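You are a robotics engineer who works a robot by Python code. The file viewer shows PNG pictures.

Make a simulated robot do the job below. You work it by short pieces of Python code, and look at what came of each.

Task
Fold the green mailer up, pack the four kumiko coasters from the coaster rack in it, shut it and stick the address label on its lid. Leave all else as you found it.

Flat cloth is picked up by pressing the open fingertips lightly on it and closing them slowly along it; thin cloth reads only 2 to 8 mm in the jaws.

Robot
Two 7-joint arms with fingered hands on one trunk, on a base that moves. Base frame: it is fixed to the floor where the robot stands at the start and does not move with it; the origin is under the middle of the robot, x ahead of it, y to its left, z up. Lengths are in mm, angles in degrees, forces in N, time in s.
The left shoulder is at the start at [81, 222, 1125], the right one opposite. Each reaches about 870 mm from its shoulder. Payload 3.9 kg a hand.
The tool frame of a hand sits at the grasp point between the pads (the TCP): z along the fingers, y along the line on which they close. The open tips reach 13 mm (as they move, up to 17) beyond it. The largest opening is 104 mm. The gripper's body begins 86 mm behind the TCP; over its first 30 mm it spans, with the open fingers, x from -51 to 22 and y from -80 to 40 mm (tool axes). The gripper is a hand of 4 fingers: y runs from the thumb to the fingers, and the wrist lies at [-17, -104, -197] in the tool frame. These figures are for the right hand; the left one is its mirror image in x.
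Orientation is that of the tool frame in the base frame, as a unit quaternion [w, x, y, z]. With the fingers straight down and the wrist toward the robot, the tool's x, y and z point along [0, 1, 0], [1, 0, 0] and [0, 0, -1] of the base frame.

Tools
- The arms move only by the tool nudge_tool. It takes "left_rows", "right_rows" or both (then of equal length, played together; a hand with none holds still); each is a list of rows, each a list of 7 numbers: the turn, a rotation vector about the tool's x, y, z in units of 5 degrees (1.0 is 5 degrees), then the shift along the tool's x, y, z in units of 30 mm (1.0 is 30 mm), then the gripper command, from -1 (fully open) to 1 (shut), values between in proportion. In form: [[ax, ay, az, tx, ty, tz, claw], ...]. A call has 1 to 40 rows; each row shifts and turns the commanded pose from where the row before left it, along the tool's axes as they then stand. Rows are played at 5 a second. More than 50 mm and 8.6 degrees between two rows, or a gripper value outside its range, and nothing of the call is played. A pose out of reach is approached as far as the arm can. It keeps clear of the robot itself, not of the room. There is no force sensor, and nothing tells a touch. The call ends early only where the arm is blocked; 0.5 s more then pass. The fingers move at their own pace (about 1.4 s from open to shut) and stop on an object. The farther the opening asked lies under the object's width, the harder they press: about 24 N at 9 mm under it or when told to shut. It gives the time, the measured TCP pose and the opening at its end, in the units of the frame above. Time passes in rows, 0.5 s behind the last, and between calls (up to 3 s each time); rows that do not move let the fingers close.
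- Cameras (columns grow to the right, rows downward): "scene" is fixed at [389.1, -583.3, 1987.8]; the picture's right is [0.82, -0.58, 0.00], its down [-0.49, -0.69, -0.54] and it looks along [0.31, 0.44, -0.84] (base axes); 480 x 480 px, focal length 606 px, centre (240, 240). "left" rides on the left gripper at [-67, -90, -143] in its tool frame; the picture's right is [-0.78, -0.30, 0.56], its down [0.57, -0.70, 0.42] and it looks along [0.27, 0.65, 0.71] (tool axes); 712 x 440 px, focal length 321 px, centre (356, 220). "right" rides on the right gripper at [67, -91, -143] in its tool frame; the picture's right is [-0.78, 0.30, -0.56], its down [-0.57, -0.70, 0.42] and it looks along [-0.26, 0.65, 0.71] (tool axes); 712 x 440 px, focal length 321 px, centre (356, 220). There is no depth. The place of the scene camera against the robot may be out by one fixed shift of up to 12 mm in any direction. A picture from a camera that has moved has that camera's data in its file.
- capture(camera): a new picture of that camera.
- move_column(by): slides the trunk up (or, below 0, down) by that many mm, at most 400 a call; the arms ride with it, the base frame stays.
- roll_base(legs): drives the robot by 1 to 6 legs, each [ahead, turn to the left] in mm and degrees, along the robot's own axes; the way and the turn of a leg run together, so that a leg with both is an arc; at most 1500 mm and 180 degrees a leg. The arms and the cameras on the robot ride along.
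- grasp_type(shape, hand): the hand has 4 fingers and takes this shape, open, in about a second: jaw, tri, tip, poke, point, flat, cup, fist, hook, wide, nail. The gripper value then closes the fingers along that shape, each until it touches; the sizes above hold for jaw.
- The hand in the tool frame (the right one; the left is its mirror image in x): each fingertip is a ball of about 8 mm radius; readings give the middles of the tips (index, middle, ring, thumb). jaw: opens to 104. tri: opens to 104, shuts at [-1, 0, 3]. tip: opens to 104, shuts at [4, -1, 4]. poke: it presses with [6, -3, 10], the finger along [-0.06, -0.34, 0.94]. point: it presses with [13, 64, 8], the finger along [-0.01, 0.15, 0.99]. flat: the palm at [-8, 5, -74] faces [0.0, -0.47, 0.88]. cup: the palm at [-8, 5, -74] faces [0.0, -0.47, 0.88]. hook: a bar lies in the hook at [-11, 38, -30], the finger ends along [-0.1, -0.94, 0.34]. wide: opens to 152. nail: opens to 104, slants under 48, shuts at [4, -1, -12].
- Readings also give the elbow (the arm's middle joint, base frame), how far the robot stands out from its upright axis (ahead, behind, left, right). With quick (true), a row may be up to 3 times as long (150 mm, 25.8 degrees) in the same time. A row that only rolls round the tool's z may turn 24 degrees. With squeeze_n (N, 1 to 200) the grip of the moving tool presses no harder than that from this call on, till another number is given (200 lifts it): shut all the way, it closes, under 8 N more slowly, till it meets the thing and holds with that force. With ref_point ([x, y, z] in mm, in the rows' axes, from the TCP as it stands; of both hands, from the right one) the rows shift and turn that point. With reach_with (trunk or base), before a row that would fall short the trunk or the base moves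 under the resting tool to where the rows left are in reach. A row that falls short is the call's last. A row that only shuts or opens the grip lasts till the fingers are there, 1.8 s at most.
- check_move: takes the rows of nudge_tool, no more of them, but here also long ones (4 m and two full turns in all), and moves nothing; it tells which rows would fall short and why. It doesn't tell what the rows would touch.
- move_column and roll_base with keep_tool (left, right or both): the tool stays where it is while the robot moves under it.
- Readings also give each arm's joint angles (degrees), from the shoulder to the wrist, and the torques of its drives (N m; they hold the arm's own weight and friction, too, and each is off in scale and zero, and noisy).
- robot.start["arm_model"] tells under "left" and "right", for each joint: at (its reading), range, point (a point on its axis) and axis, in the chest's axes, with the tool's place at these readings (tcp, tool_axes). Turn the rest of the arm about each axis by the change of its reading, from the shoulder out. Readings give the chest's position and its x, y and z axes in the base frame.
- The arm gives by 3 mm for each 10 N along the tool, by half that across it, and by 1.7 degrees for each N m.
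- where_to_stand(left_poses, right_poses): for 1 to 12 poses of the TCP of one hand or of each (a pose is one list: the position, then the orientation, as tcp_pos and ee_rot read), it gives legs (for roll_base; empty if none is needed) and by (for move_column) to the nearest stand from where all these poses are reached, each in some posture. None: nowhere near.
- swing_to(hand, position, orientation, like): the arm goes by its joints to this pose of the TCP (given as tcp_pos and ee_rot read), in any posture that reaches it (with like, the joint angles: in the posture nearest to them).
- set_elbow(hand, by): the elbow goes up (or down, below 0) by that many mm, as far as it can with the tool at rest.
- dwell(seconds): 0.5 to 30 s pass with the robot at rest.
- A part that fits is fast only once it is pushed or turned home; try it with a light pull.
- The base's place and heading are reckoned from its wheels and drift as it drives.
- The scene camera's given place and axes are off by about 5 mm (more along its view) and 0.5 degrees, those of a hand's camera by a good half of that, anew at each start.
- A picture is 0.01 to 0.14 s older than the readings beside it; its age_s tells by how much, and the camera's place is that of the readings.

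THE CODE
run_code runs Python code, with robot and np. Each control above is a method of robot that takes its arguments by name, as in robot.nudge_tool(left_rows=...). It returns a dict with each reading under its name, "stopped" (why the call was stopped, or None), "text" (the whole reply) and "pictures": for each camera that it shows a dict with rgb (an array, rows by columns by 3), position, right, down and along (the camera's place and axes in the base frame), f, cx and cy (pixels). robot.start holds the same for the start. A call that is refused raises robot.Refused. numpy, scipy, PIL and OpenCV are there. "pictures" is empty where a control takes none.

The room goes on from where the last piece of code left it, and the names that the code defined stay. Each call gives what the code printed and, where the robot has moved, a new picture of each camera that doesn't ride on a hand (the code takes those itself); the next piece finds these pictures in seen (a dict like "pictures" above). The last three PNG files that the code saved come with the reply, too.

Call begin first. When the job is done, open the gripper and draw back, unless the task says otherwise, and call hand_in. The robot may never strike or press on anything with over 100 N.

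Request:
begin()

```text
The code runs in /workdir/runs/start0.
time_s: 0.0
left_tcp_pos: [481.7, 194.3, 1028.2]
left_ee_rot: [0.0, 0.707, 0.707, -0.001]
left_gripper_width: 103.7
left_shape: jaw
left_fingertips: [[-11.5, 58.7, 3.3], [11.6, 59.7, 4.3], [35.5, 60.7, -0.4], [0.2, -60.4, 0.5]]
left_joint angles: [31.5, 44.8, -11.4, 140.7, 43.3, -115.1, 50.9]
left_joint torques: [9.57, 4.07, 7.37, 1.94, -1.1, 0.49, 0.0]
left_elbow: [240.0, 402.8, 969.8]
right_tcp_pos: [520.8, -304.0, 1033.2]
right_ee_rot: [0.0, 0.707, 0.707, 0.0]
right_gripper_width: 103.3
right_shape: jaw
right_fingertips: [[12.0, 59.1, 2.5], [-11.5, 59.4, 4.3], [-34.8, 58.9, 0.6], [-0.3, -59.9, 0.7]]
right_joint angles: [27.1, 39.5, 6.0, 128.8, 40.5, -113.4, 27.2]
right_joint torques: [12.13, 11.0, 3.85, 2.7, -0.86, 0.8, 0.2]
right_elbow: [227.5, -397.0, 944.3]
trunk travel left (down, up): [-575.0, 365.0]
robot x, y, heading: [1.5, 2.8, -0.0]
stands out: [598.0, 235.0, 482.0, 472.0]
chest position: [0.6, 0.0, 1122.3]
chest axes: [[1.0, 0.0, -0.0002], [0.0, 1.0, 0.0], [0.0002, 0.0, 1.0]]
at 0 s; pictures: scene
```

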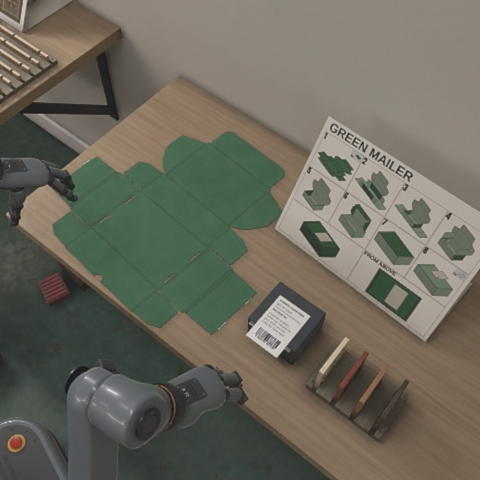

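```python
from PIL import Image
import json
print(robot.start.keys())
print(json.dumps(robot.start['arm_model'], default=lambda o: o.tolist() if hasattr(o,'tolist') else str(o)))
def save(p,name,scale=1):
    im=Image.fromarray(np.asarray(p['rgb']).astype(np.uint8))
    if scale!=1: im=im.resize((int(im.width*scale),int(im.height*scale)),Image.LANCZOS)
    im.save(name)
r=robot.capture(camera='scene'); S0=r['pictures']['scene']; save(S0,'s.png',2.5)
print({k:v for k,v in S0.items() if k!='rgb'})
r=robot.capture(camera='left'); save(r['pictures']['left'],'l.png',1.5)
r=robot.capture(camera='right'); save(r['pictures']['right'],'r.png',1.5)
print(r['text'])
print(r.keys())
```

```text
dict_keys(['stopped', 'text', 'time_s', 'left_tcp_pos', 'left_ee_rot', 'left_gripper_width', 'left_shape', 'left_fingertips', 'left_joint angles', 'left_joint torques', 'left_elbow', 'right_tcp_pos', 'right_ee_rot', 'right_gripper_width', 'right_shape', 'right_fingertips', 'right_joint angles', 'right_joint torques', 'right_elbow', 'trunk travel left (down, up)', 'robot x, y, heading', 'stands out', 'chest position', 'chest axes', 'pictures', 'arm_model'])
{"left": {"at": [31.53, 44.82, -11.4, 140.66, 43.29, -115.06, 50.88], "range": [[-66.0, 170.0], [-23.0, 147.0], [-147.0, 147.0], [2.0, 144.0], [-164.0, 164.0], [-115.0, 115.0], [-172.0, 172.0]], "point": [[69.8, 153.6, 0.1], [80.6, 222.2, 3.0], [120.8, 280.0, -47.7], [240.9, 406.0, -155.2], [292.0, 335.1, -83.4], [376.8, 211.1, 103.5], [409.9, 211.1, 59.6]], "axis": [[0.0, -0.9553, -0.2955], [0.8523, -0.1545, 0.4998], [-0.4634, -0.6662, 0.5843], [0.0693, -0.6846, -0.7256], [-0.2016, 0.7028, -0.6823], [-0.6195, -0.631, -0.467], [-0.6019, -0.0001, 0.7986]], "slides": [false, false, false, false, false, false, false], "tcp": [481.3, 194.3, -93.1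], "tool_axes": [[-0.0002, 1.0, 0.0], [1.0, 0.0002, 0.0001], [0.0001, 0.0, -1.0]]}, "right": {"at": [27.06, 39.45, 5.98, 128.78, 40.51, -113.4, 27.21], "range": [[-66.0, 170.0], [-23.0, 147.0], [-147.0, 147.0], [2.0, 144.0], [-164.0, 164.0], [-115.0, 115.0], [-172.0, 172.0]], "point": [[69.8, -153.5, 0.1], [79.2, -222.4, 2.2], [115.7, -274.9, -56.3], [226.8, -395.9, -178.3], [297.8, -363.2, -96.6], [415.9, -320.7, 107.7], [449.0, -320.7, 63.8]], "axis": [[0.0, -0.9553, 0.2955], [-0.8904, -0.1345, -0.4348], [0.4212, -0.6055, -0.6753], [-0.2644, -0.7942, 0.5472], [0.4126, 0.4197, 0.8085], [0.3652, -0.8893, 0.2753], [0.6019, 0.0, -0.7985]], "slides": [false, false, false, false, false, false, false], "tcp": [520.3, -303.9, -88.8], "tool_axes": [[-0.0002, 1.0, -0.0001], [1.0, 0.0002, 0.0002], [0.0002, -0.0001, -1.0]]}}
{'position': array([ 389.1, -583.3, 1987.8]), 'right': array([ 0.8175, -0.576 ,  0.    ]), 'down': array([-0.4866, -0.6907, -0.535 ]), 'along': array([ 0.3081,  0.4373, -0.8449]), 'f': 606.2, 'cx': 240.0, 'cy': 240.0, 'age_s': 0.018}
taken
dict_keys(['stopped', 'text', 'taken', 'pictures'])
at 0 s; pictures: s.png, l.png, r.png
```

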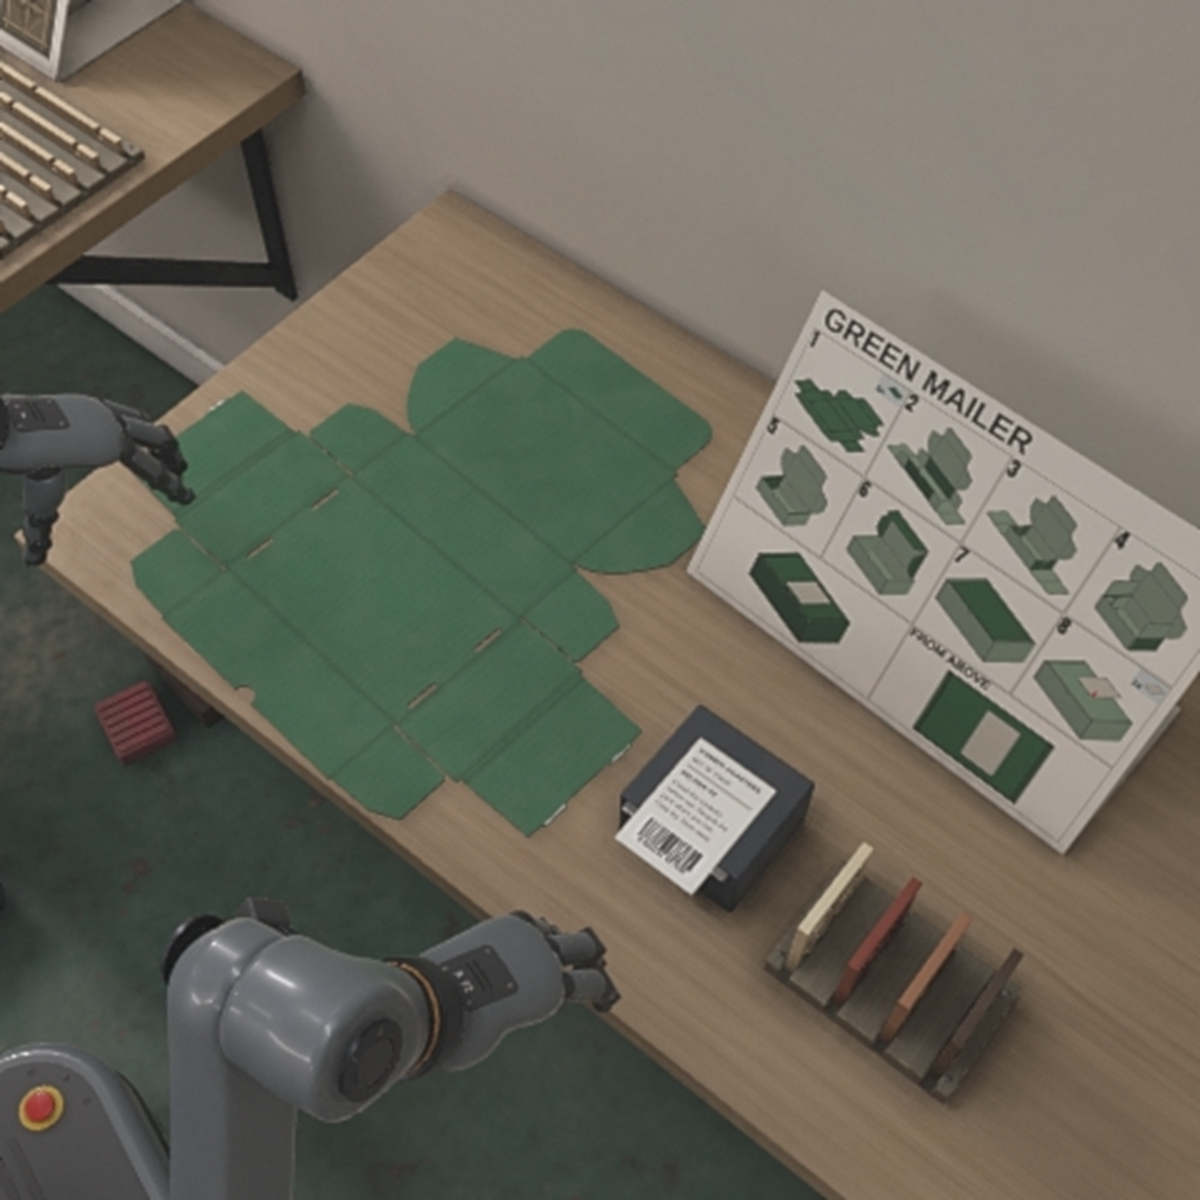

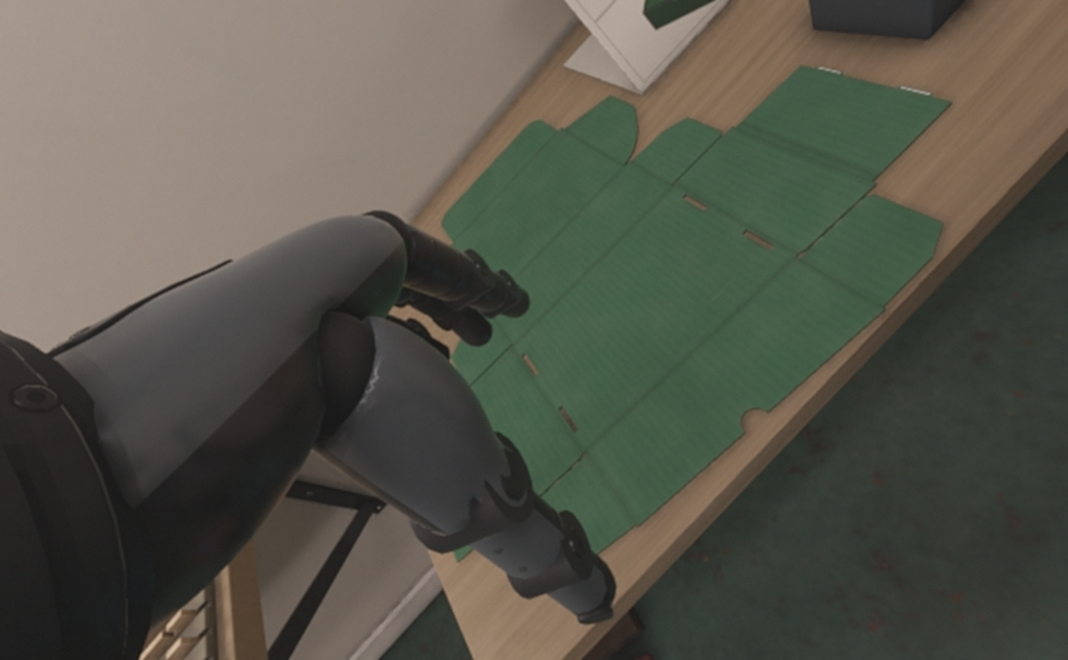

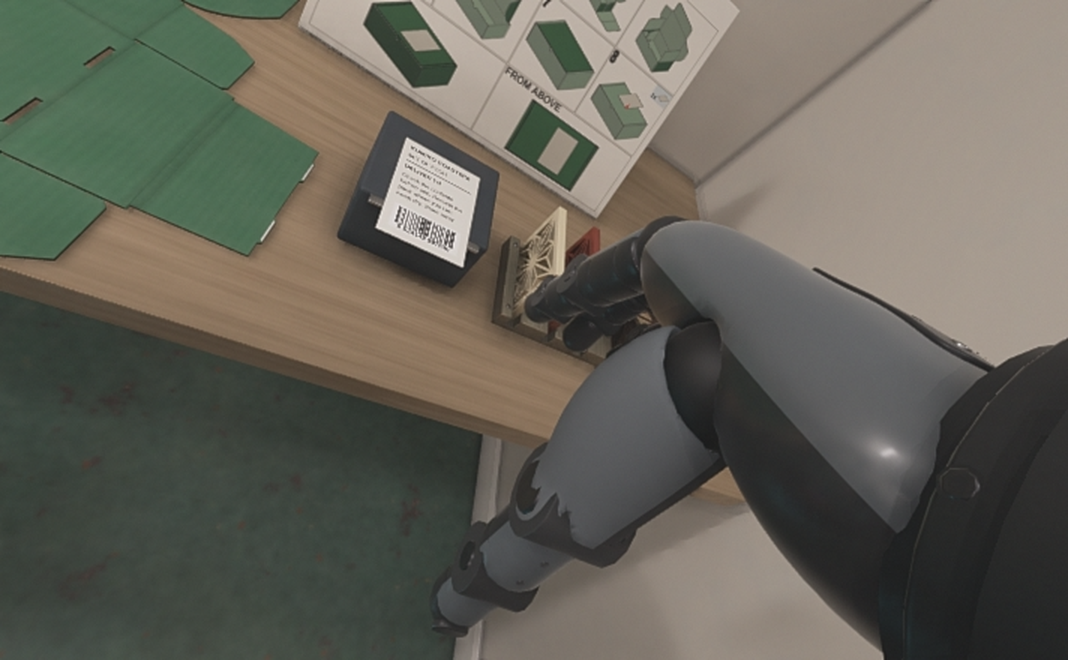

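```python
from scipy.spatial.transform import Rotation as Rot
import cv2
np.set_printoptions(precision=1,suppress=True,linewidth=160)
L0=robot.capture(camera='left')['pictures']['left']; R0=robot.capture(camera='right')['pictures']['right']
def ray(p,u,v):
    d=np.array(p['along'])+np.array(p['right'])*(u-p['cx'])/p['f']+np.array(p['down'])*(v-p['cy'])/p['f']
    return np.array(p['position'],float),d/np.linalg.norm(d)
def tri(*obs):
    A=np.zeros((3,3));b=np.zeros(3);rs=[]
    for p,u,v in obs:
        o,d=ray(p,u,v);M=np.eye(3)-np.outer(d,d);A+=M;b+=M@o;rs.append((o,M))
    x=np.linalg.solve(A,b)
    return x,[round(float(np.linalg.norm(M@(x-o))),1) for o,M in rs]
def onz(p,u,v,z):
    o,d=ray(p,u,v);return o+d*(z-o[2])/d[2]
def proj(p,X):
    d=np.array(X,float)-np.array(p['position']);w=d@np.array(p['along'])
    return np.array([p['cx']+p['f']*(d@np.array(p['right']))/w,p['cy']+p['f']*(d@np.array(p['down']))/w])
print(tri((S0,530/2.5,835/2.5),(L0,951/1.5,101/1.5),(R0,247/1.5,254/1.5)))
print(tri((S0,640/2.5,732/2.5),(L0,802/1.5,66/1.5),(R0,318/1.5,152/1.5)))
print(tri((S0,402/2.5,819/2.5),(L0,942/1.5,222/1.5),(R0,55/1.5,259/1.5)))
print(tri((L0,951/1.5,101/1.5),(R0,247/1.5,254/1.5)))
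print(tri((L0,802/1.5,66/1.5),(R0,318/1.5,152/1.5)))
print(tri((L0,942/1.5,222/1.5),(R0,55/1.5,259/1.5)))
print(tri((S0,688/2.5,572/2.5),(L0,641/1.5,93/1.5),(R0,299/1.5,27/1.5)))
print(tri((S0,1063/2.5,853/2.5),(R0,596/1.5,217/1.5)))
print(tri((S0,866/2.5,843/2.5),(R0,562/1.5,207/1.5)))
print(tri((S0,692/2.5,893/2.5),(R0,463/1.5,267/1.5)))
```

```text
(array([ 648.3, -125.7,  806.5]), [11.0, 9.1, 4.2])
(array([780.3, -99.1, 808.2]), [11.2, 9.8, 5.3])
(array([569. , -51.4, 803.7]), [11.7, 9.0, 4.7])
(array([ 658.4, -125.7,  800.4]), [2.6, 2.6])
(array([796.2, -98.2, 799.6]), [1.8, 1.8])
(array([577.5, -50.8, 798.5]), [2.7, 2.7])
(array([913.6,  11.3, 808.7]), [9.8, 11.1, 5.1])
(array([ 991. , -394.2,  816.5]), [6.9, 6.9])
(array([ 825.4, -317.2,  907.1]), [4.6, 4.6])
(array([ 695.9, -269.2,  892.7]), [4.1, 4.1])
at 0 s; pictures: none, as the robot has not moved
```

```python
def q2R(q): return Rot.from_quat([q[1],q[2],q[3],q[0]]).as_matrix()
def R2q(R):
    q=Rot.from_matrix(R).as_quat(); return [float(q[3]),float(q[0]),float(q[1]),float(q[2])]
def Rx(a): return Rot.from_euler('x',a,degrees=True).as_matrix()
def Ry(a): return Rot.from_euler('y',a,degrees=True).as_matrix()
def Rz(a): return Rot.from_euler('z',a,degrees=True).as_matrix()
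RD=np.array([[0,1,0],[1,0,0],[0,0,-1.]])
ST=dict(robot.start)
CMD={h:[np.array(ST[h+'_tcp_pos'],float),q2R(ST[h+'_ee_rot']),-1.0] for h in('left','right')}
def upd(r):
    global ST
    if 'left_tcp_pos' in r: ST=dict(r)
    return r
def meas(h): return np.array(ST[h+'_tcp_pos'],float),q2R(ST[h+'_ee_rot'])
def sync(h=None):
    for k in ([h] if h else ['left','right']):
        p,R=meas(k);CMD[k][0]=p;CMD[k][1]=R
def show(hs=('left','right')):
    for h in hs:
        p,R=meas(h)
        print(h,'p',p,'err',p-CMD[h][0],'rerr',np.degrees(Rot.from_matrix(R@CMD[h][1].T).as_rotvec()),'w',ST[h+'_gripper_width'],'q',np.array(ST[h+'_joint angles']))
    print('t',ST['time_s'],'stopped',ST['stopped'])
def interp(a,b,n):
    rv=Rot.from_matrix(a[1].T@b[1]).as_rotvec()
    return [[a[0]+(b[0]-a[0])*i/n,a[1]@Rot.from_rotvec(rv*i/n).as_matrix(),b[2]] for i in range(1,n+1)]
def nsteps(a,b,step,ang):
    return max(1,int(np.ceil(max(np.linalg.norm(b[0]-a[0])/step,np.degrees(Rot.from_matrix(a[1].T@b[1]).magnitude())/ang)-1e-6)))
def torows(start,poses):
    rows=[];p,R=start[0],start[1]
    for P,Q,c in poses:
        rv=np.degrees(Rot.from_matrix(R.T@Q).as_rotvec())/5;t=R.T@(P-p)/30
        rows.append([float(x) for x in (*rv,*t,c)]);p,R=P,Q
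    return rows
def play(left=None,right=None,**kw):
    seq={k:v for k,v in (('left',left),('right',right)) if v is not None}
    n=max(len(v) for v in seq.values())
    for k in seq: seq[k]=list(seq[k])+[seq[k][-1]]*(n-len(seq[k]))
    for i in range(0,n,40):
        args={k+'_rows':torows(CMD[k],v[i:i+40]) for k,v in seq.items()}
        r=upd(robot.nudge_tool(**args,**kw))
        for k,v in seq.items(): CMD[k]=list(v[i:i+40][-1])
        if r['stopped']:
            print('STOPPED',r['stopped']); print(r['text'][:500]); 
            for k in seq: sync(k)
            return r
    return r
def tgt(h,p=None,R=None,c=None,d=None):
    P=CMD[h][0] if p is None else np.array(p,float)
    if d is not None: P=P+np.array(d,float)
    return [P,CMD[h][1] if R is None else R,CMD[h][2] if c is None else c]
def go(h,p=None,R=None,c=None,d=None,step=30,ang=7,**kw):
    b=tgt(h,p,R,c,d);n=nsteps(CMD[h],b,step,ang)
    return play(**{h:interp(CMD[h],b,n)},**kw)
def go2(l,r,step=30,ang=7,**kw):
    n=max(nsteps(CMD['left'],l,step,ang),nsteps(CMD['right'],r,step,ang))
    return play(left=interp(CMD['left'],l,n),right=interp(CMD['right'],r,n),**kw)
def chk(h,poses):
    seq=[];a=CMD[h]
    r=robot.check_move(**{h+'_rows':torows(CMD[h],[[np.array(p[0],float),p[1],-1] for p in poses])})
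    print(r['text']);return r
def cap(c,name=None,scale=1.5):
    p=robot.capture(camera=c)['pictures'][c]
    if name: save(p,name,scale)
    return p
def crop(p,name,u0,v0,u1,v1,scale=4):
    im=Image.fromarray(np.asarray(p['rgb']).astype(np.uint8)).crop((u0,v0,u1,v1))
    im.resize((im.width*scale,im.height*scale),Image.BICUBIC).save(name)
r=go('right',p=[700,-330,1130],R=Ry(-15)@RD)
show();print(r['text'])
R1=cap('right','r.png',2)
```

```text
left p [ 482.   194.5 1027.9] err [ 0.3  0.2 -0.3] rerr [0. 0. 0.] w 103.7 q [  31.5   44.8  -11.4  140.6   43.3 -115.    50.9]
right p [ 701.2 -329.8 1131.3] err [1.2 0.2 1.3] rerr [0.1 0.  0.2] w 104.0 q [ 52.6  49.6  -9.1  93.5  42.4 -85.7  22.7]
t 1.9 stopped None
time_s: 1.9
left_tcp_pos: [482.0, 194.5, 1027.9]
left_ee_rot: [0.0, 0.707, 0.707, -0.001]
left_gripper_width: 103.7
left_shape: jaw
left_fingertips: [[-11.5, 58.7, 3.3], [11.6, 59.7, 4.3], [35.5, 60.7, -0.4], [0.2, -60.4, 0.5]]
left_joint angles: [31.5, 44.8, -11.4, 140.6, 43.3, -115.0, 50.9]
left_joint torques: [9.91, 3.44, 7.3, 2.04, -0.99, 0.46, -0.07]
left_elbow: [240.0, 402.8, 969.8]
right_tcp_pos: [701.2, -329.8, 1131.3]
right_ee_rot: [0.091, 0.7, 0.702, 0.093]
right_gripper_width: 104.0
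right_shape: jaw
right_fingertips: [[12.0, 59.1, 2.5], [-11.5, 59.4, 4.3], [-35.3, 59.9, -0.4], [-0.3, -59.9, 0.7]]
right_joint angles: [52.6, 49.6, -9.1, 93.5, 42.4, -85.7, 22.7]
right_joint torques: [16.84, 12.65, 5.77, 2.87, -1.12, 1.04, 0.27]
right_elbow: [302.9, -401.8, 1051.2]
right joints allow a turn about the tool's z of: [70.0, -90.0]
trunk travel left (down, up): [-575.0, 365.0]
robot x, y, heading: [1.5, 2.8, -0.0]
stands out: [773.0, 235.0, 482.0, 481.0]
chest position: [0.7, 0.1, 1122.3]
chest axes: [[1.0, 0.0, -0.0003], [0.0, 1.0, -0.0001], [0.0003, 0.0001, 1.0]]
at 2 s; pictures: scene, r.png
```

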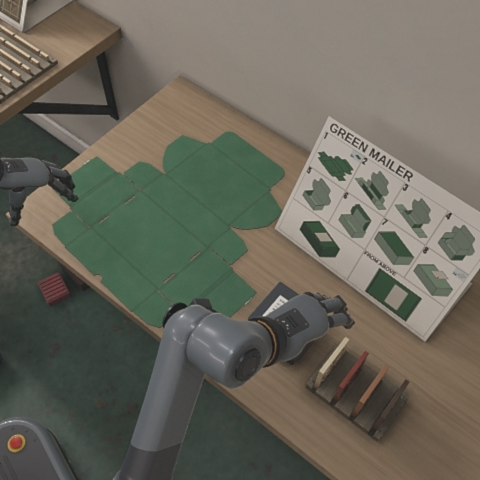

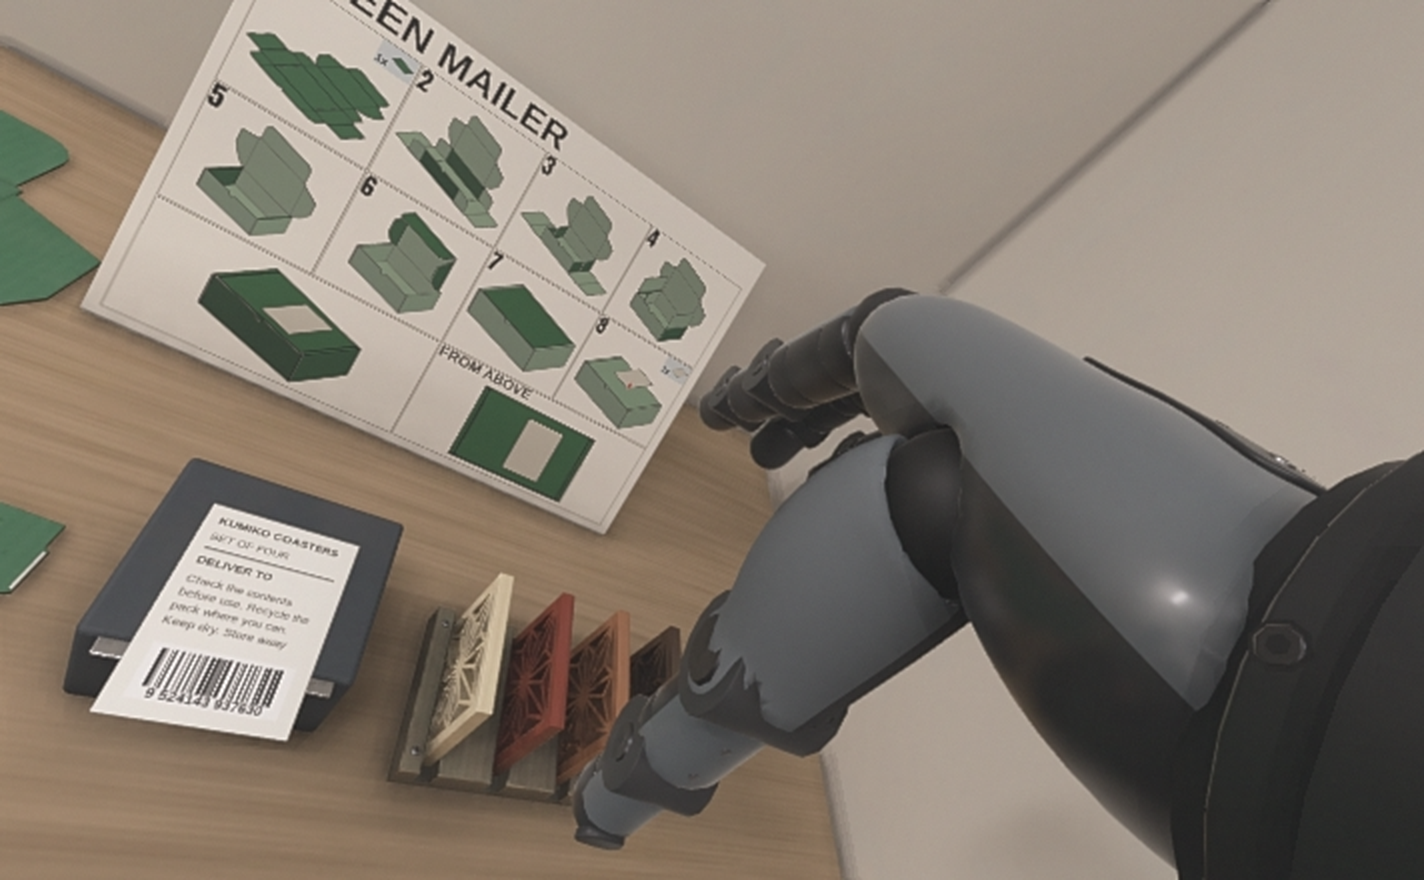

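```python
chk('right',[[[850,-250,1100],Ry(-15)@RD]])
r=go('right',p=[850,-250,1100],R=Ry(-15)@RD)
show(['right'])
R2=cap('right','r.png',2)
```

```text
every row is in reach
right fingertips at the last pose, as now bent (base frame): [[907.0, -238.0, 1112.0], [909.0, -261.0, 1112.0], [908.0, -285.0, 1116.0], [792.0, -250.0, 1084.0]]
right p [ 849.8 -250.7 1101.6] err [-0.2 -0.7  1.6] rerr [ 0.2 -0.1  0. ] w 104.0 q [ 79.2  30.8 -26.9  44.1  37.  -63.8  17.3]
t 3.7 stopped None
at 4 s; pictures: scene, r.png
```

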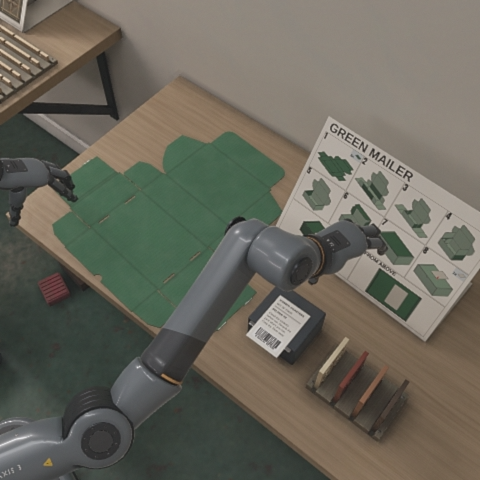

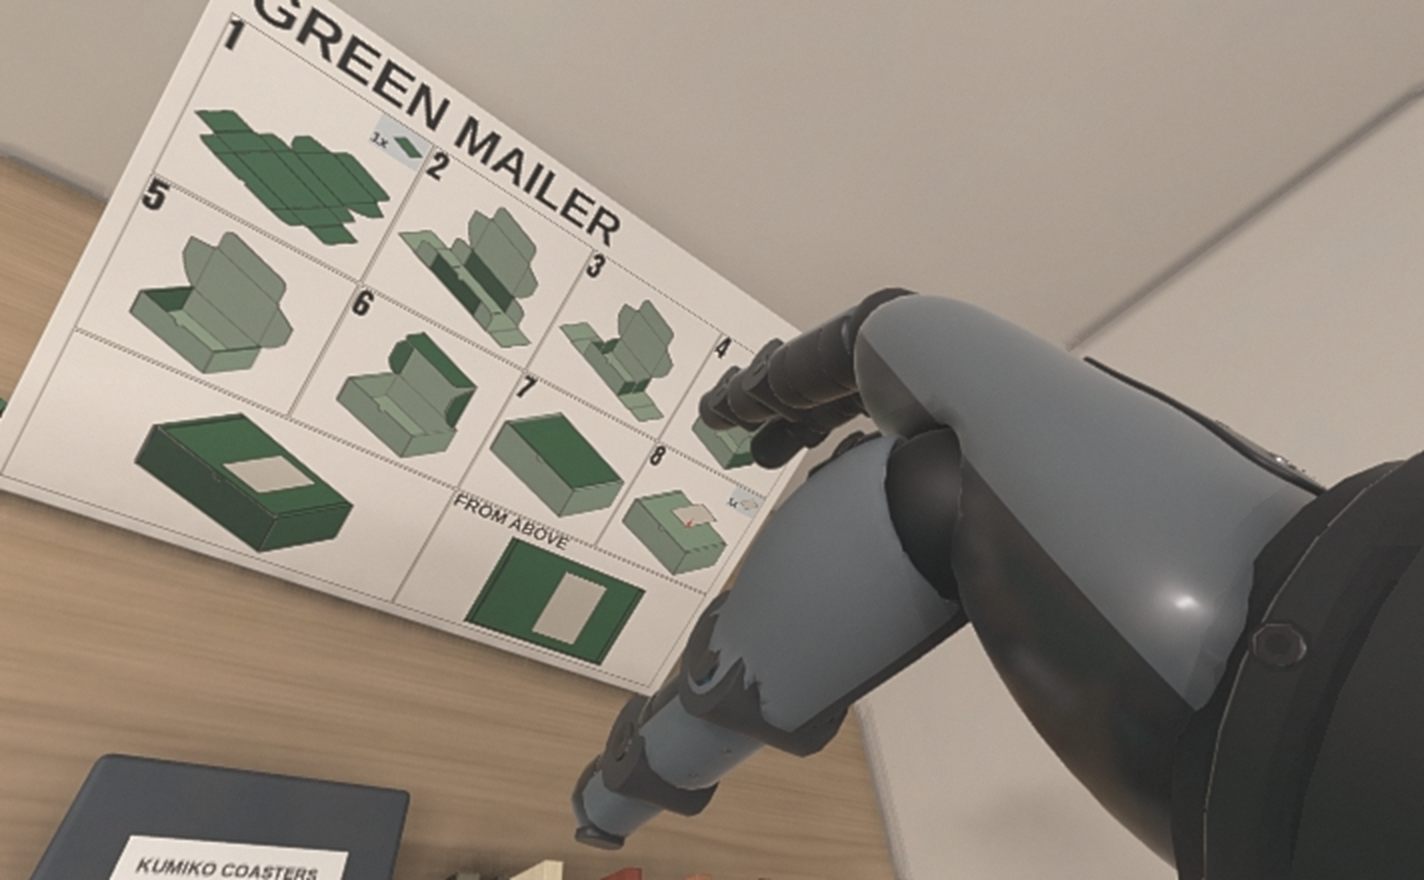

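```python
r=go('right',p=[860,-290,1060],R=Ry(-10)@RD)
R3=cap('right')
print(tri((R1,82/2,306/2),(R0,299/1.5,27/1.5),(R2,0,472/2)))
print(tri((R1,604/2,534/2),(R0,596/1.5,217/1.5),(R2,650/2,697/2)))
print(tri((R1,766/2,265/2),(R0,739/1.5,8/1.5)))
A=tri((R1,82/2,306/2),(R0,299/1.5,27/1.5),(R2,0,472/2))[0];B=tri((R1,604/2,534/2),(R0,596/1.5,217/1.5),(R2,650/2,697/2))[0];C=tri((R1,766/2,265/2),(R0,739/1.5,8/1.5))[0]
def rect(p,O,ex,ey,w,h,s):
    xs,ys=np.meshgrid(np.arange(int(w*s))/s,np.arange(int(h*s))/s)
    X=np.array(O,float)+xs[...,None]*np.array(ex,float)+ys[...,None]*np.array(ey,float)
    d=X-np.array(p['position']);W=d@np.array(p['along']);W=np.where(W>1,W,1e-6)
    u=p['cx']+p['f']*(d@np.array(p['right']))/W;v=p['cy']+p['f']*(d@np.array(p['down']))/W
    return cv2.remap(np.asarray(p['rgb']).astype(np.uint8),(u-.5).astype(np.float32),(v-.5).astype(np.float32),cv2.INTER_CUBIC)
ex=(B-A)/np.linalg.norm(B-A);ey=(B-C);ey-=ex*(ey@ex);H=np.linalg.norm(ey);ey/=H
Image.fromarray(rect(R3,A-ey*H,ex,ey,np.linalg.norm(B-A),H,3.5)).save('b1.png')
Image.fromarray(rect(R1,A-ey*H,ex,ey,np.linalg.norm(B-A),H,3.5)).save('b2.png')
```

```text
(array([938.8,  17.5, 790.8]), [4.1, 0.8, 4.8])
(array([1009.7, -392.8,  809. ]), [1.3, 0.1, 1.3])
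(array([1151.9, -360.5, 1065.8]), [1.7, 1.7])
at 6 s; pictures: scene, b1.png, b2.png
```

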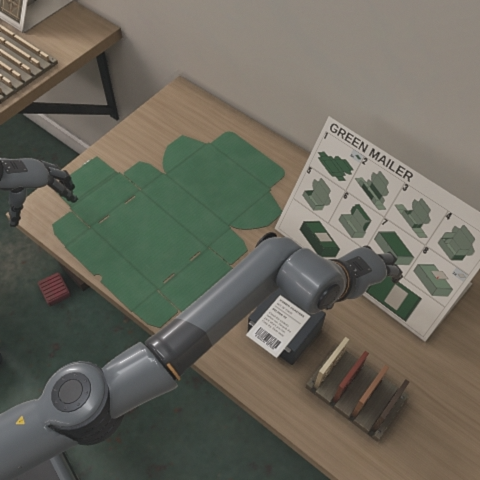

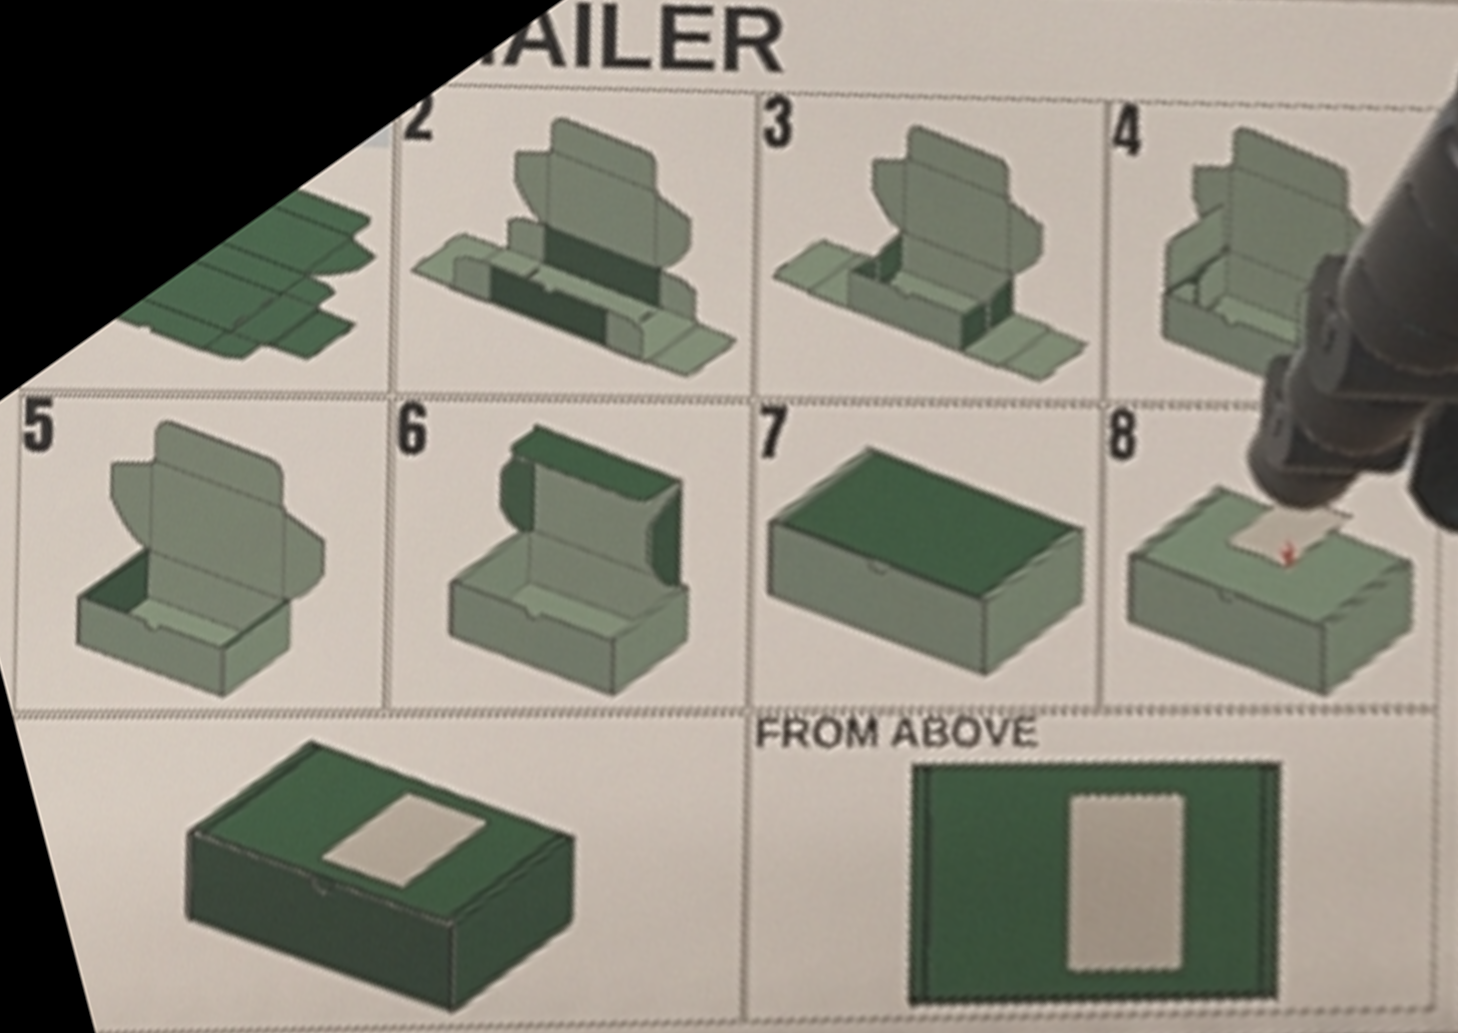

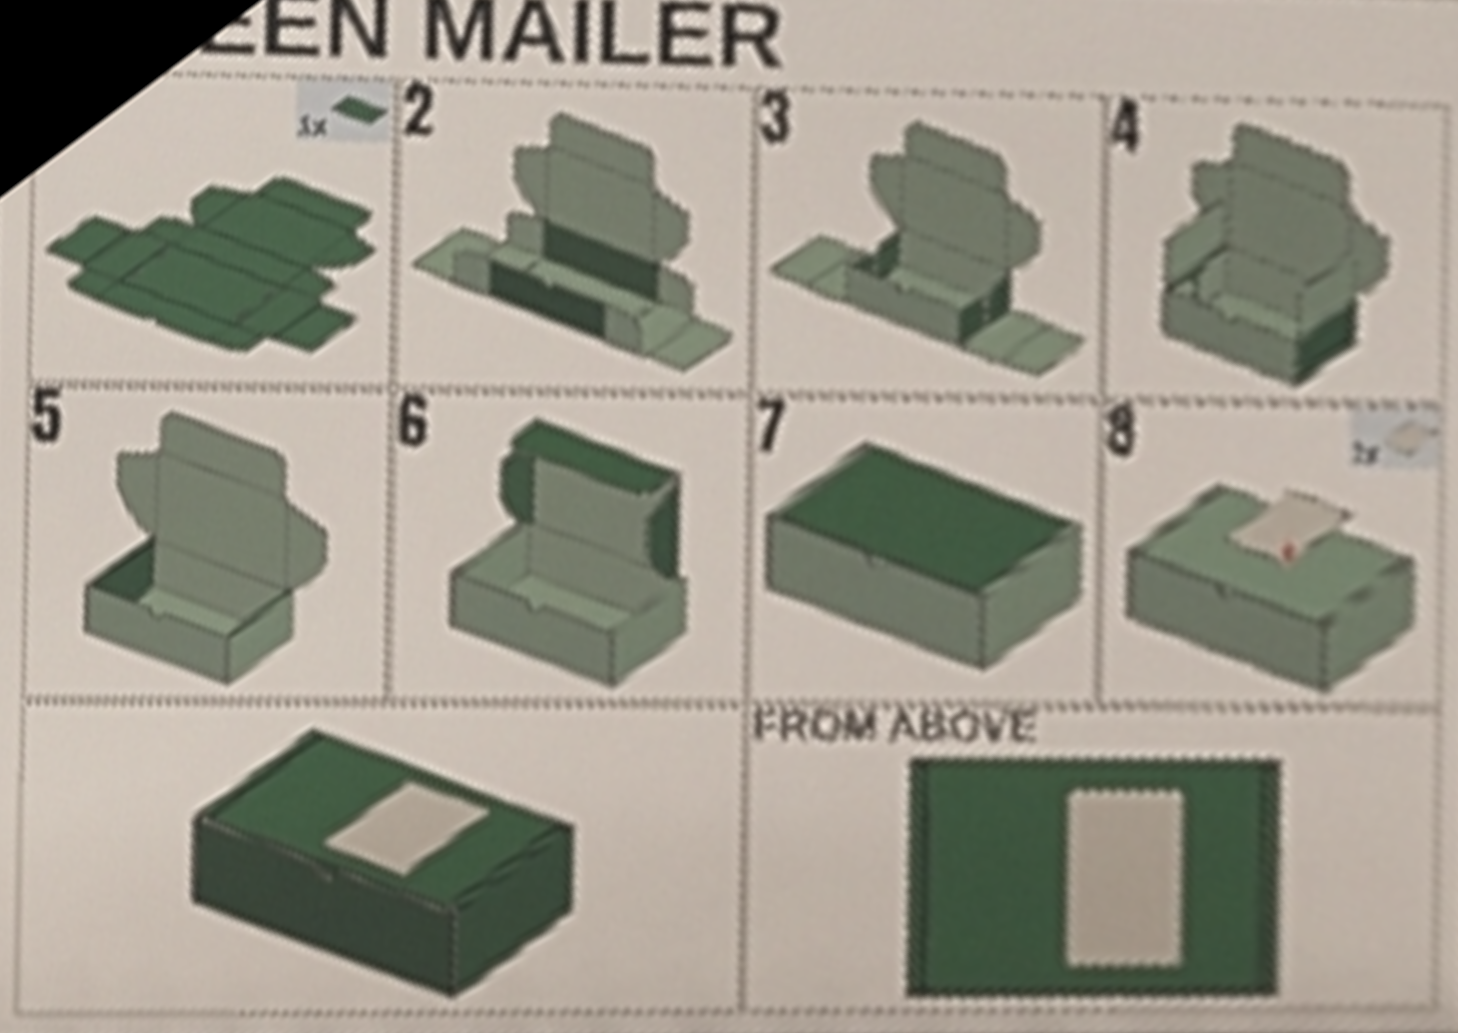

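```python
r=go('right',p=[700,-250,1100],R=RD)
r=go('right',p=[660,-60,1050],R=Ry(15)@RD)
show(['right'])
R4=cap('right','r.png',2)
def top(p,z=801,x0=1130,y0=480,w=700,h=640,s=2,grid=50):
    im=rect(p,[x0,y0,z],[0,-1,0],[-1,0,0],w,h,s).copy()
    if grid:
        for y in range(int(np.floor(y0/grid))*grid,int(y0-w),-grid):
            u=int((y0-y)*s);cv2.line(im,(u,0),(u,12),(255,255,0),1);cv2.putText(im,str(y),(u-12,24),0,0.4,(255,255,0),1)
            for x in range(int(np.floor(x0/grid))*grid,int(x0-h),-grid):
                v=int((x0-x)*s);cv2.circle(im,(u,v),1,(255,255,0),-1)
        for x in range(int(np.floor(x0/grid))*grid,int(x0-h),-grid):
            v=int((x0-x)*s);cv2.putText(im,str(x),(0,v+4),0,0.4,(255,255,0),1)
    return im
Image.fromarray(top(R4)).save('t1.png');Image.fromarray(top(S0)).save('t2.png')
```

```text
right p [ 660.8  -60.3 1049.9] err [ 0.8 -0.3 -0.1] rerr [-0.1 -0.1  0.1] w 104.0 q [102.7  47.3 -83.7  83.3  90.7 -77.5  58.3]
t 9.7 stopped None
at 10 s; pictures: scene, r.png, t1.png, t2.png
```

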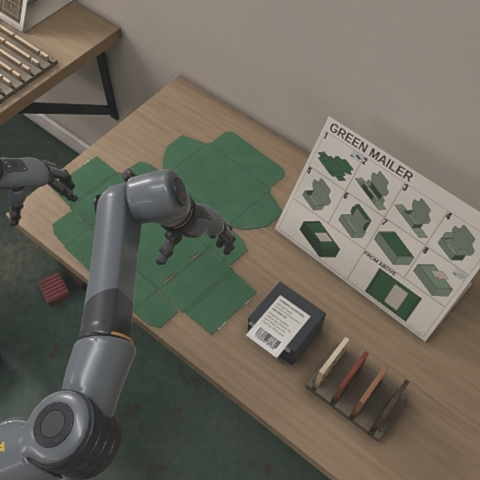

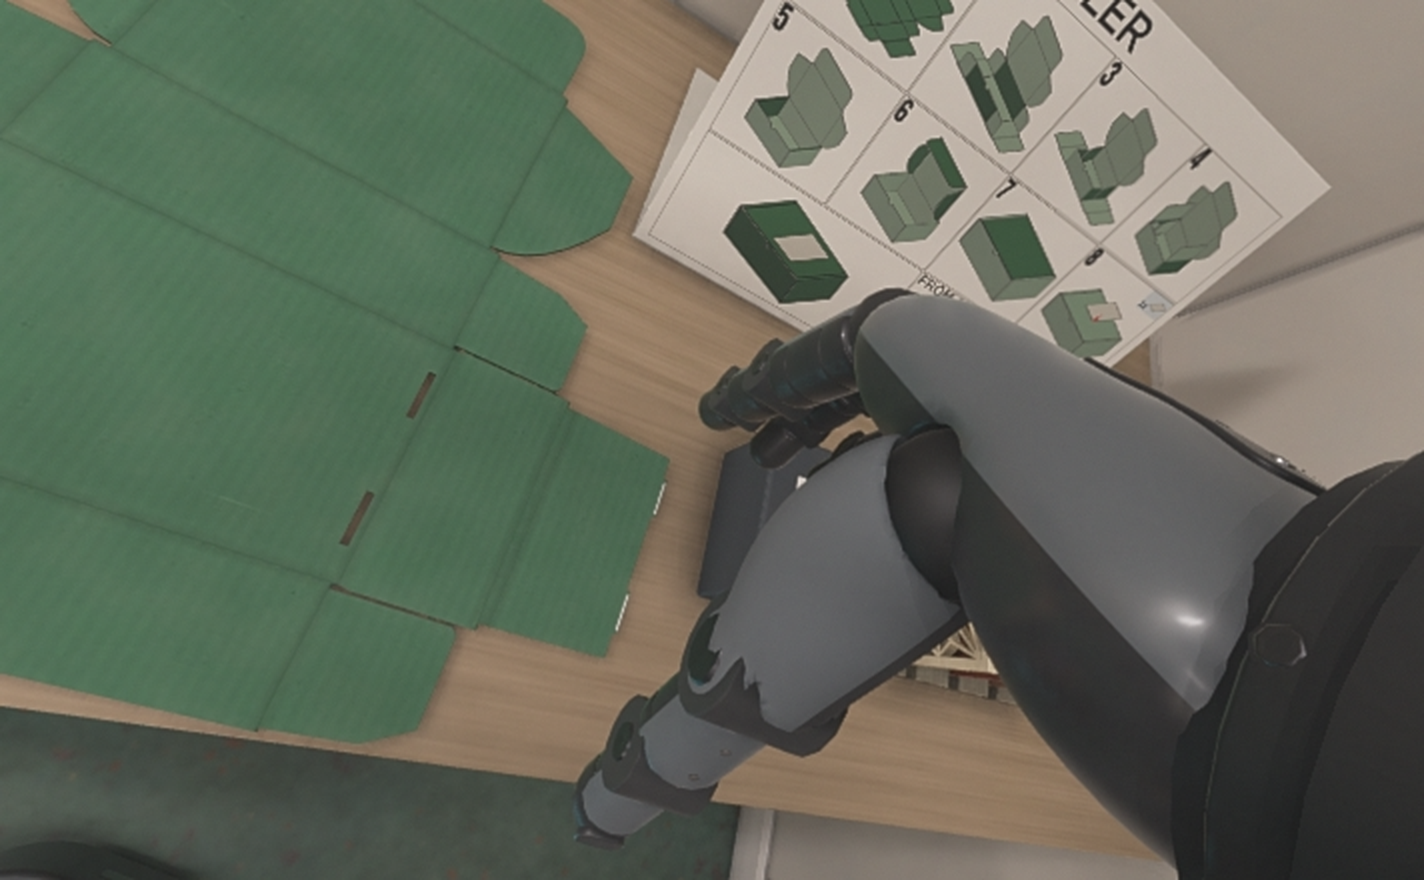

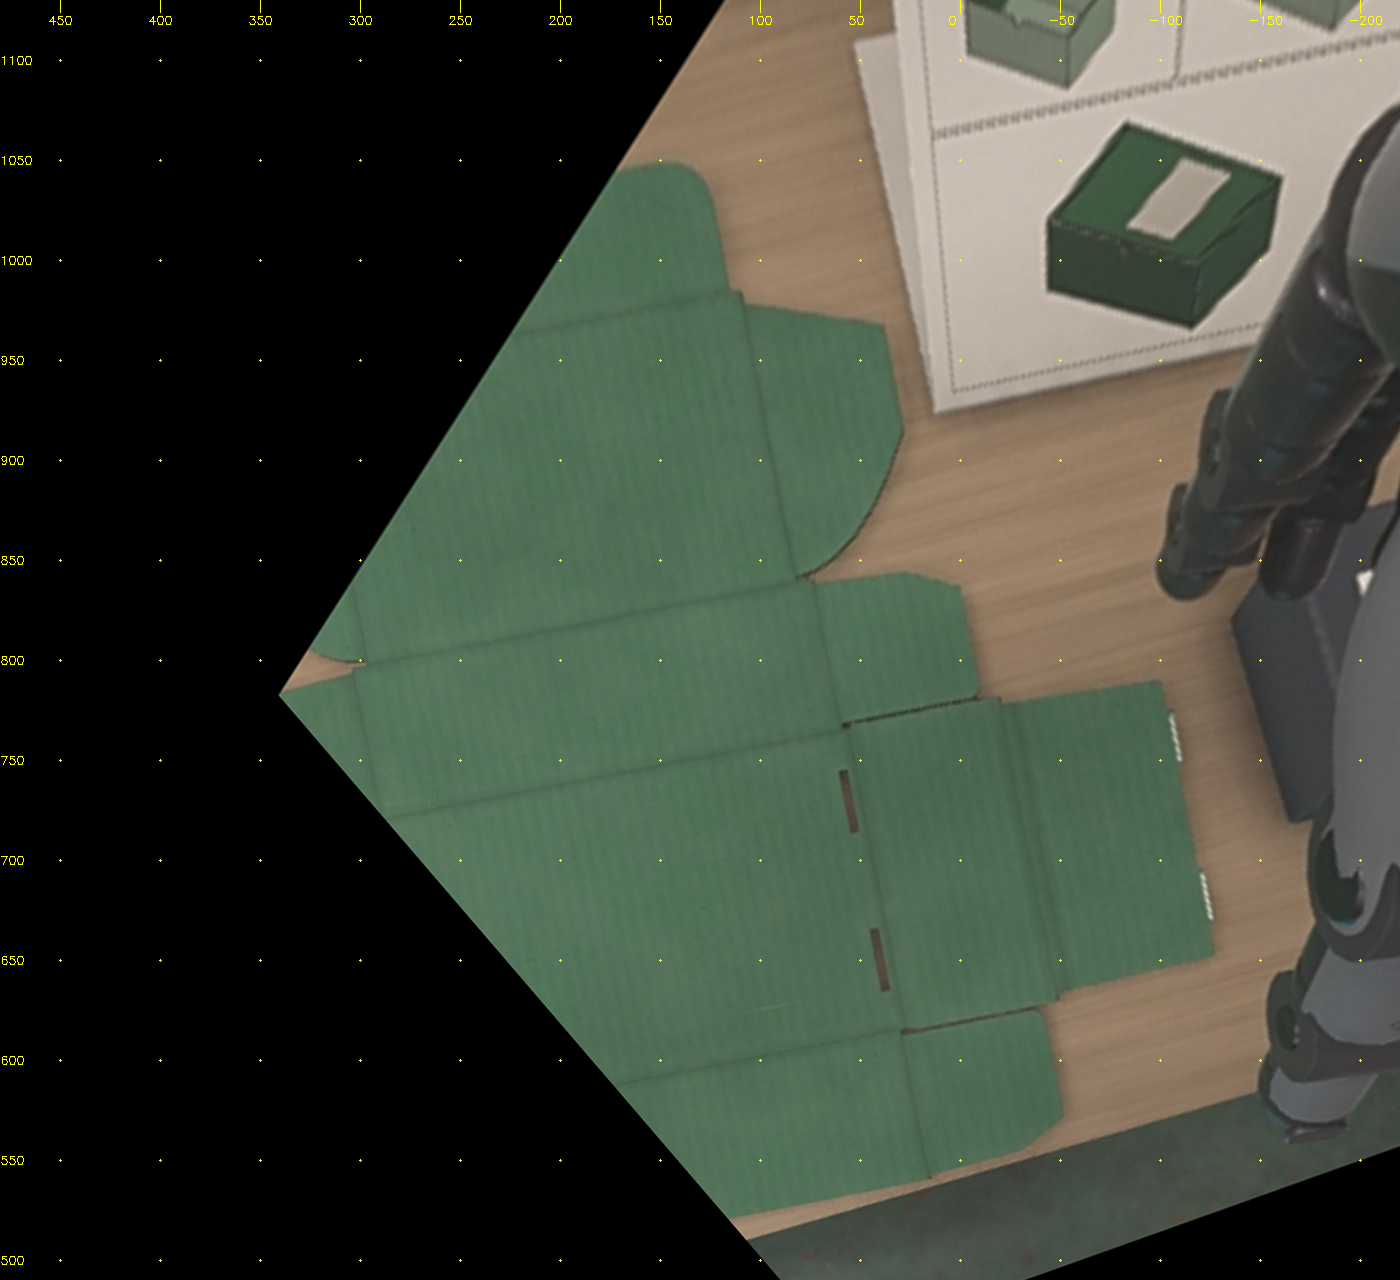

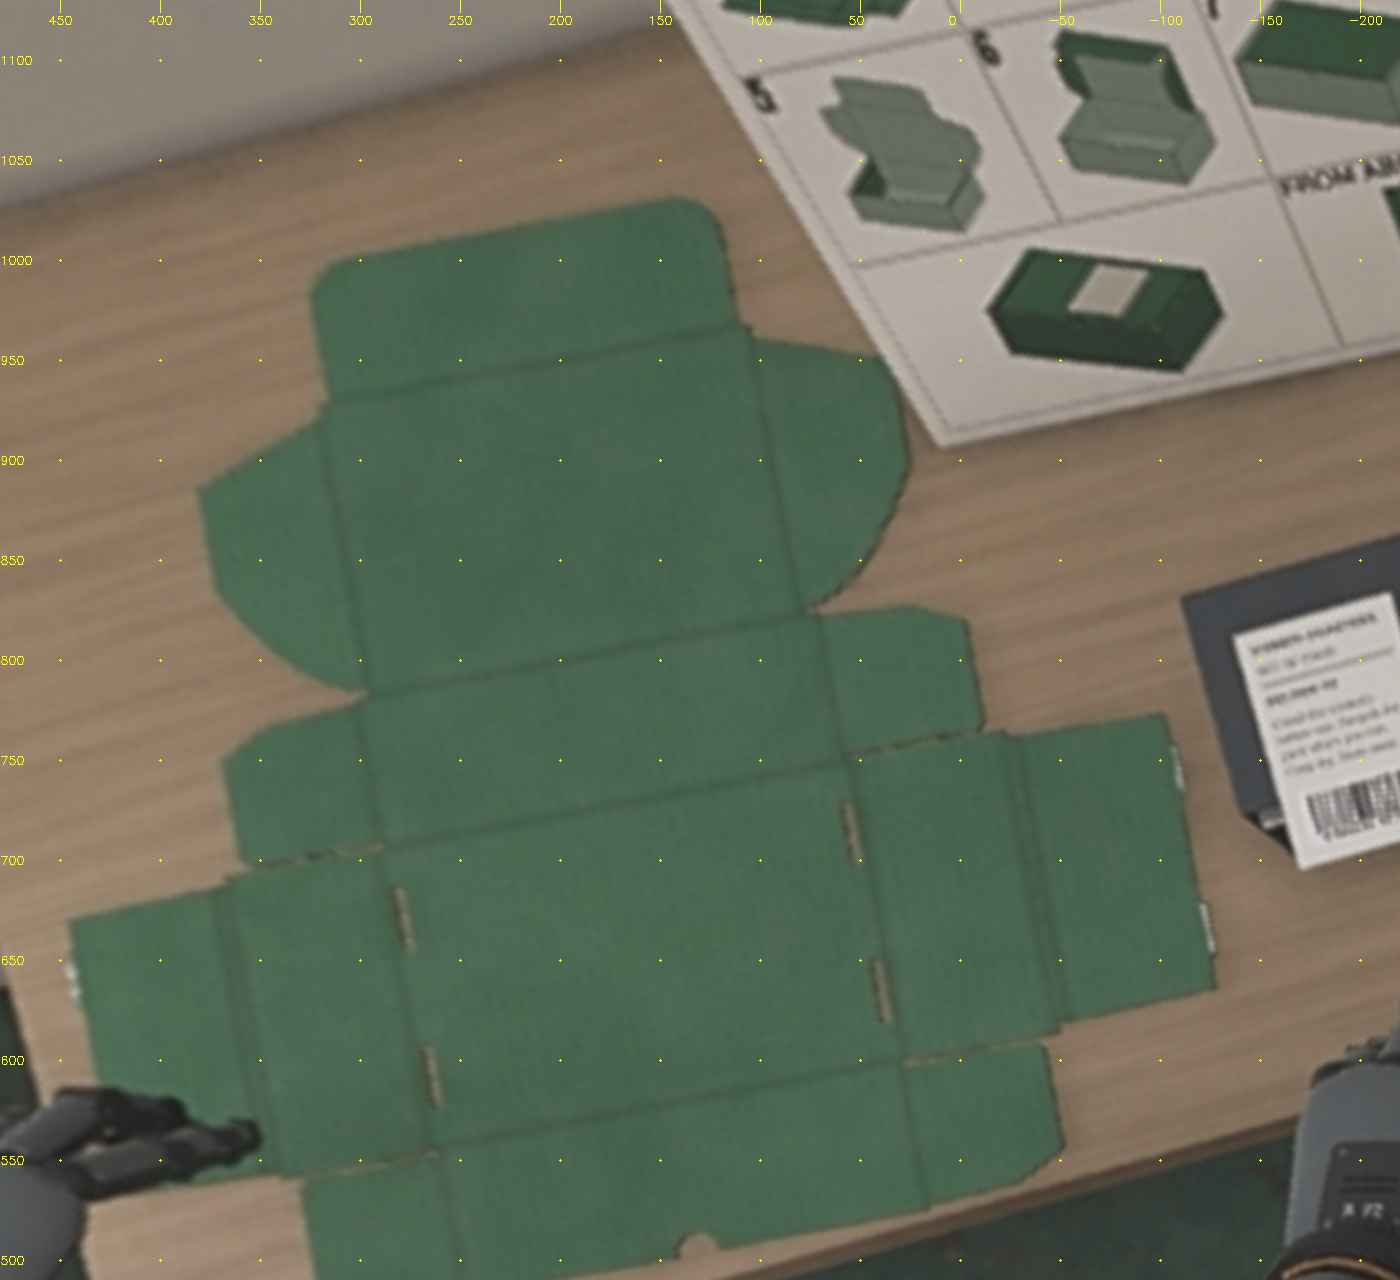

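```python
for uv,z in [((0,125),780),((122,33),800),((52,287),30),((60,440),300),((8,215),800),((335,480),800),((180,76),800),((85,288),0)]:
    print(uv,z,onz(S0,*uv,z))
r=go('right',p=[540,-280,1050],R=RD)
r=upd(robot.move_column(by=100)); sync(); show()
r=upd(robot.roll_base(legs=[[0,23],[160,0],[0,-12.5]])); sync(); print(r['text'])
```

```text
(0, 125) 780 [513.8 710.6 780. ]
(122, 33) 800 [954.3 825.2 800. ]
(52, 287) 30 [426.3 658.9  30. ]
(60, 440) 300 [231.8  45.4 300. ]
(8, 215) 800 [411.2 407.3 800. ]
(335, 480) 800 [ 662.9 -500.6  800. ]
(180, 76) 800 [997.8 572.3 800. ]
(85, 288) 0 [524.7 603.8   0. ]
left p [ 482.8  193.5 1127.4] err [0. 0. 0.] rerr [0. 0. 0.] w 103.7 q [  31.5   44.8  -11.5  140.6   43.2 -115.    50.8]
right p [ 543.3 -278.2 1149.4] err [0. 0. 0.] rerr [0. 0. 0.] w 104.0 q [ 95.2 102.7 -84.7 131.1  79.4 -61.2  55.3]
t 13.8 stopped None
time_s: 17.6
left_tcp_pos: [589.3, 337.9, 1129.5]
left_ee_rot: [0.0, 0.642, 0.766, 0.0]
left_gripper_width: 103.7
left_shape: jaw
left_fingertips: [[-11.5, 58.7, 3.3], [11.6, 59.7, 4.3], [35.5, 60.7, -0.4], [0.2, -60.4, 0.5]]
left_joint angles: [31.6, 44.8, -11.3, 140.6, 43.3, -115.1, 50.8]
left_joint torques: [9.79, 3.63, 6.99, 1.91, -1.11, 0.56, -0.02]
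left_elbow: [315.1, 505.3, 1065.5]
right_tcp_pos: [731.9, -117.5, 1151.2]
right_ee_rot: [0.0, 0.641, 0.767, 0.001]
right_gripper_width: 104.0
right_shape: jaw
right_fingertips: [[12.0, 59.1, 2.5], [-11.5, 59.4, 4.3], [-35.3, 59.9, -0.4], [-0.3, -59.9, 0.7]]
right_joint angles: [95.1, 102.8, -84.5, 131.1, 79.4, -61.2, 55.2]
right_joint torques: [9.99, 4.84, 6.75, -1.64, -1.59, 0.67, 0.22]
right_elbow: [375.4, -389.5, 1333.0]
trunk travel left (down, up): [-675.0, 265.0]
robot x, y, heading: [149.4, 62.7, 10.0]
stands out: [619.0, 235.0, 481.0, 565.0]
chest position: [149.6, 60.8, 1222.4]
chest axes: [[0.9845, 0.1754, 0.0004], [-0.1754, 0.9845, 0.0006], [-0.0003, -0.0007, 1.0]]
at 18 s; pictures: scene
```

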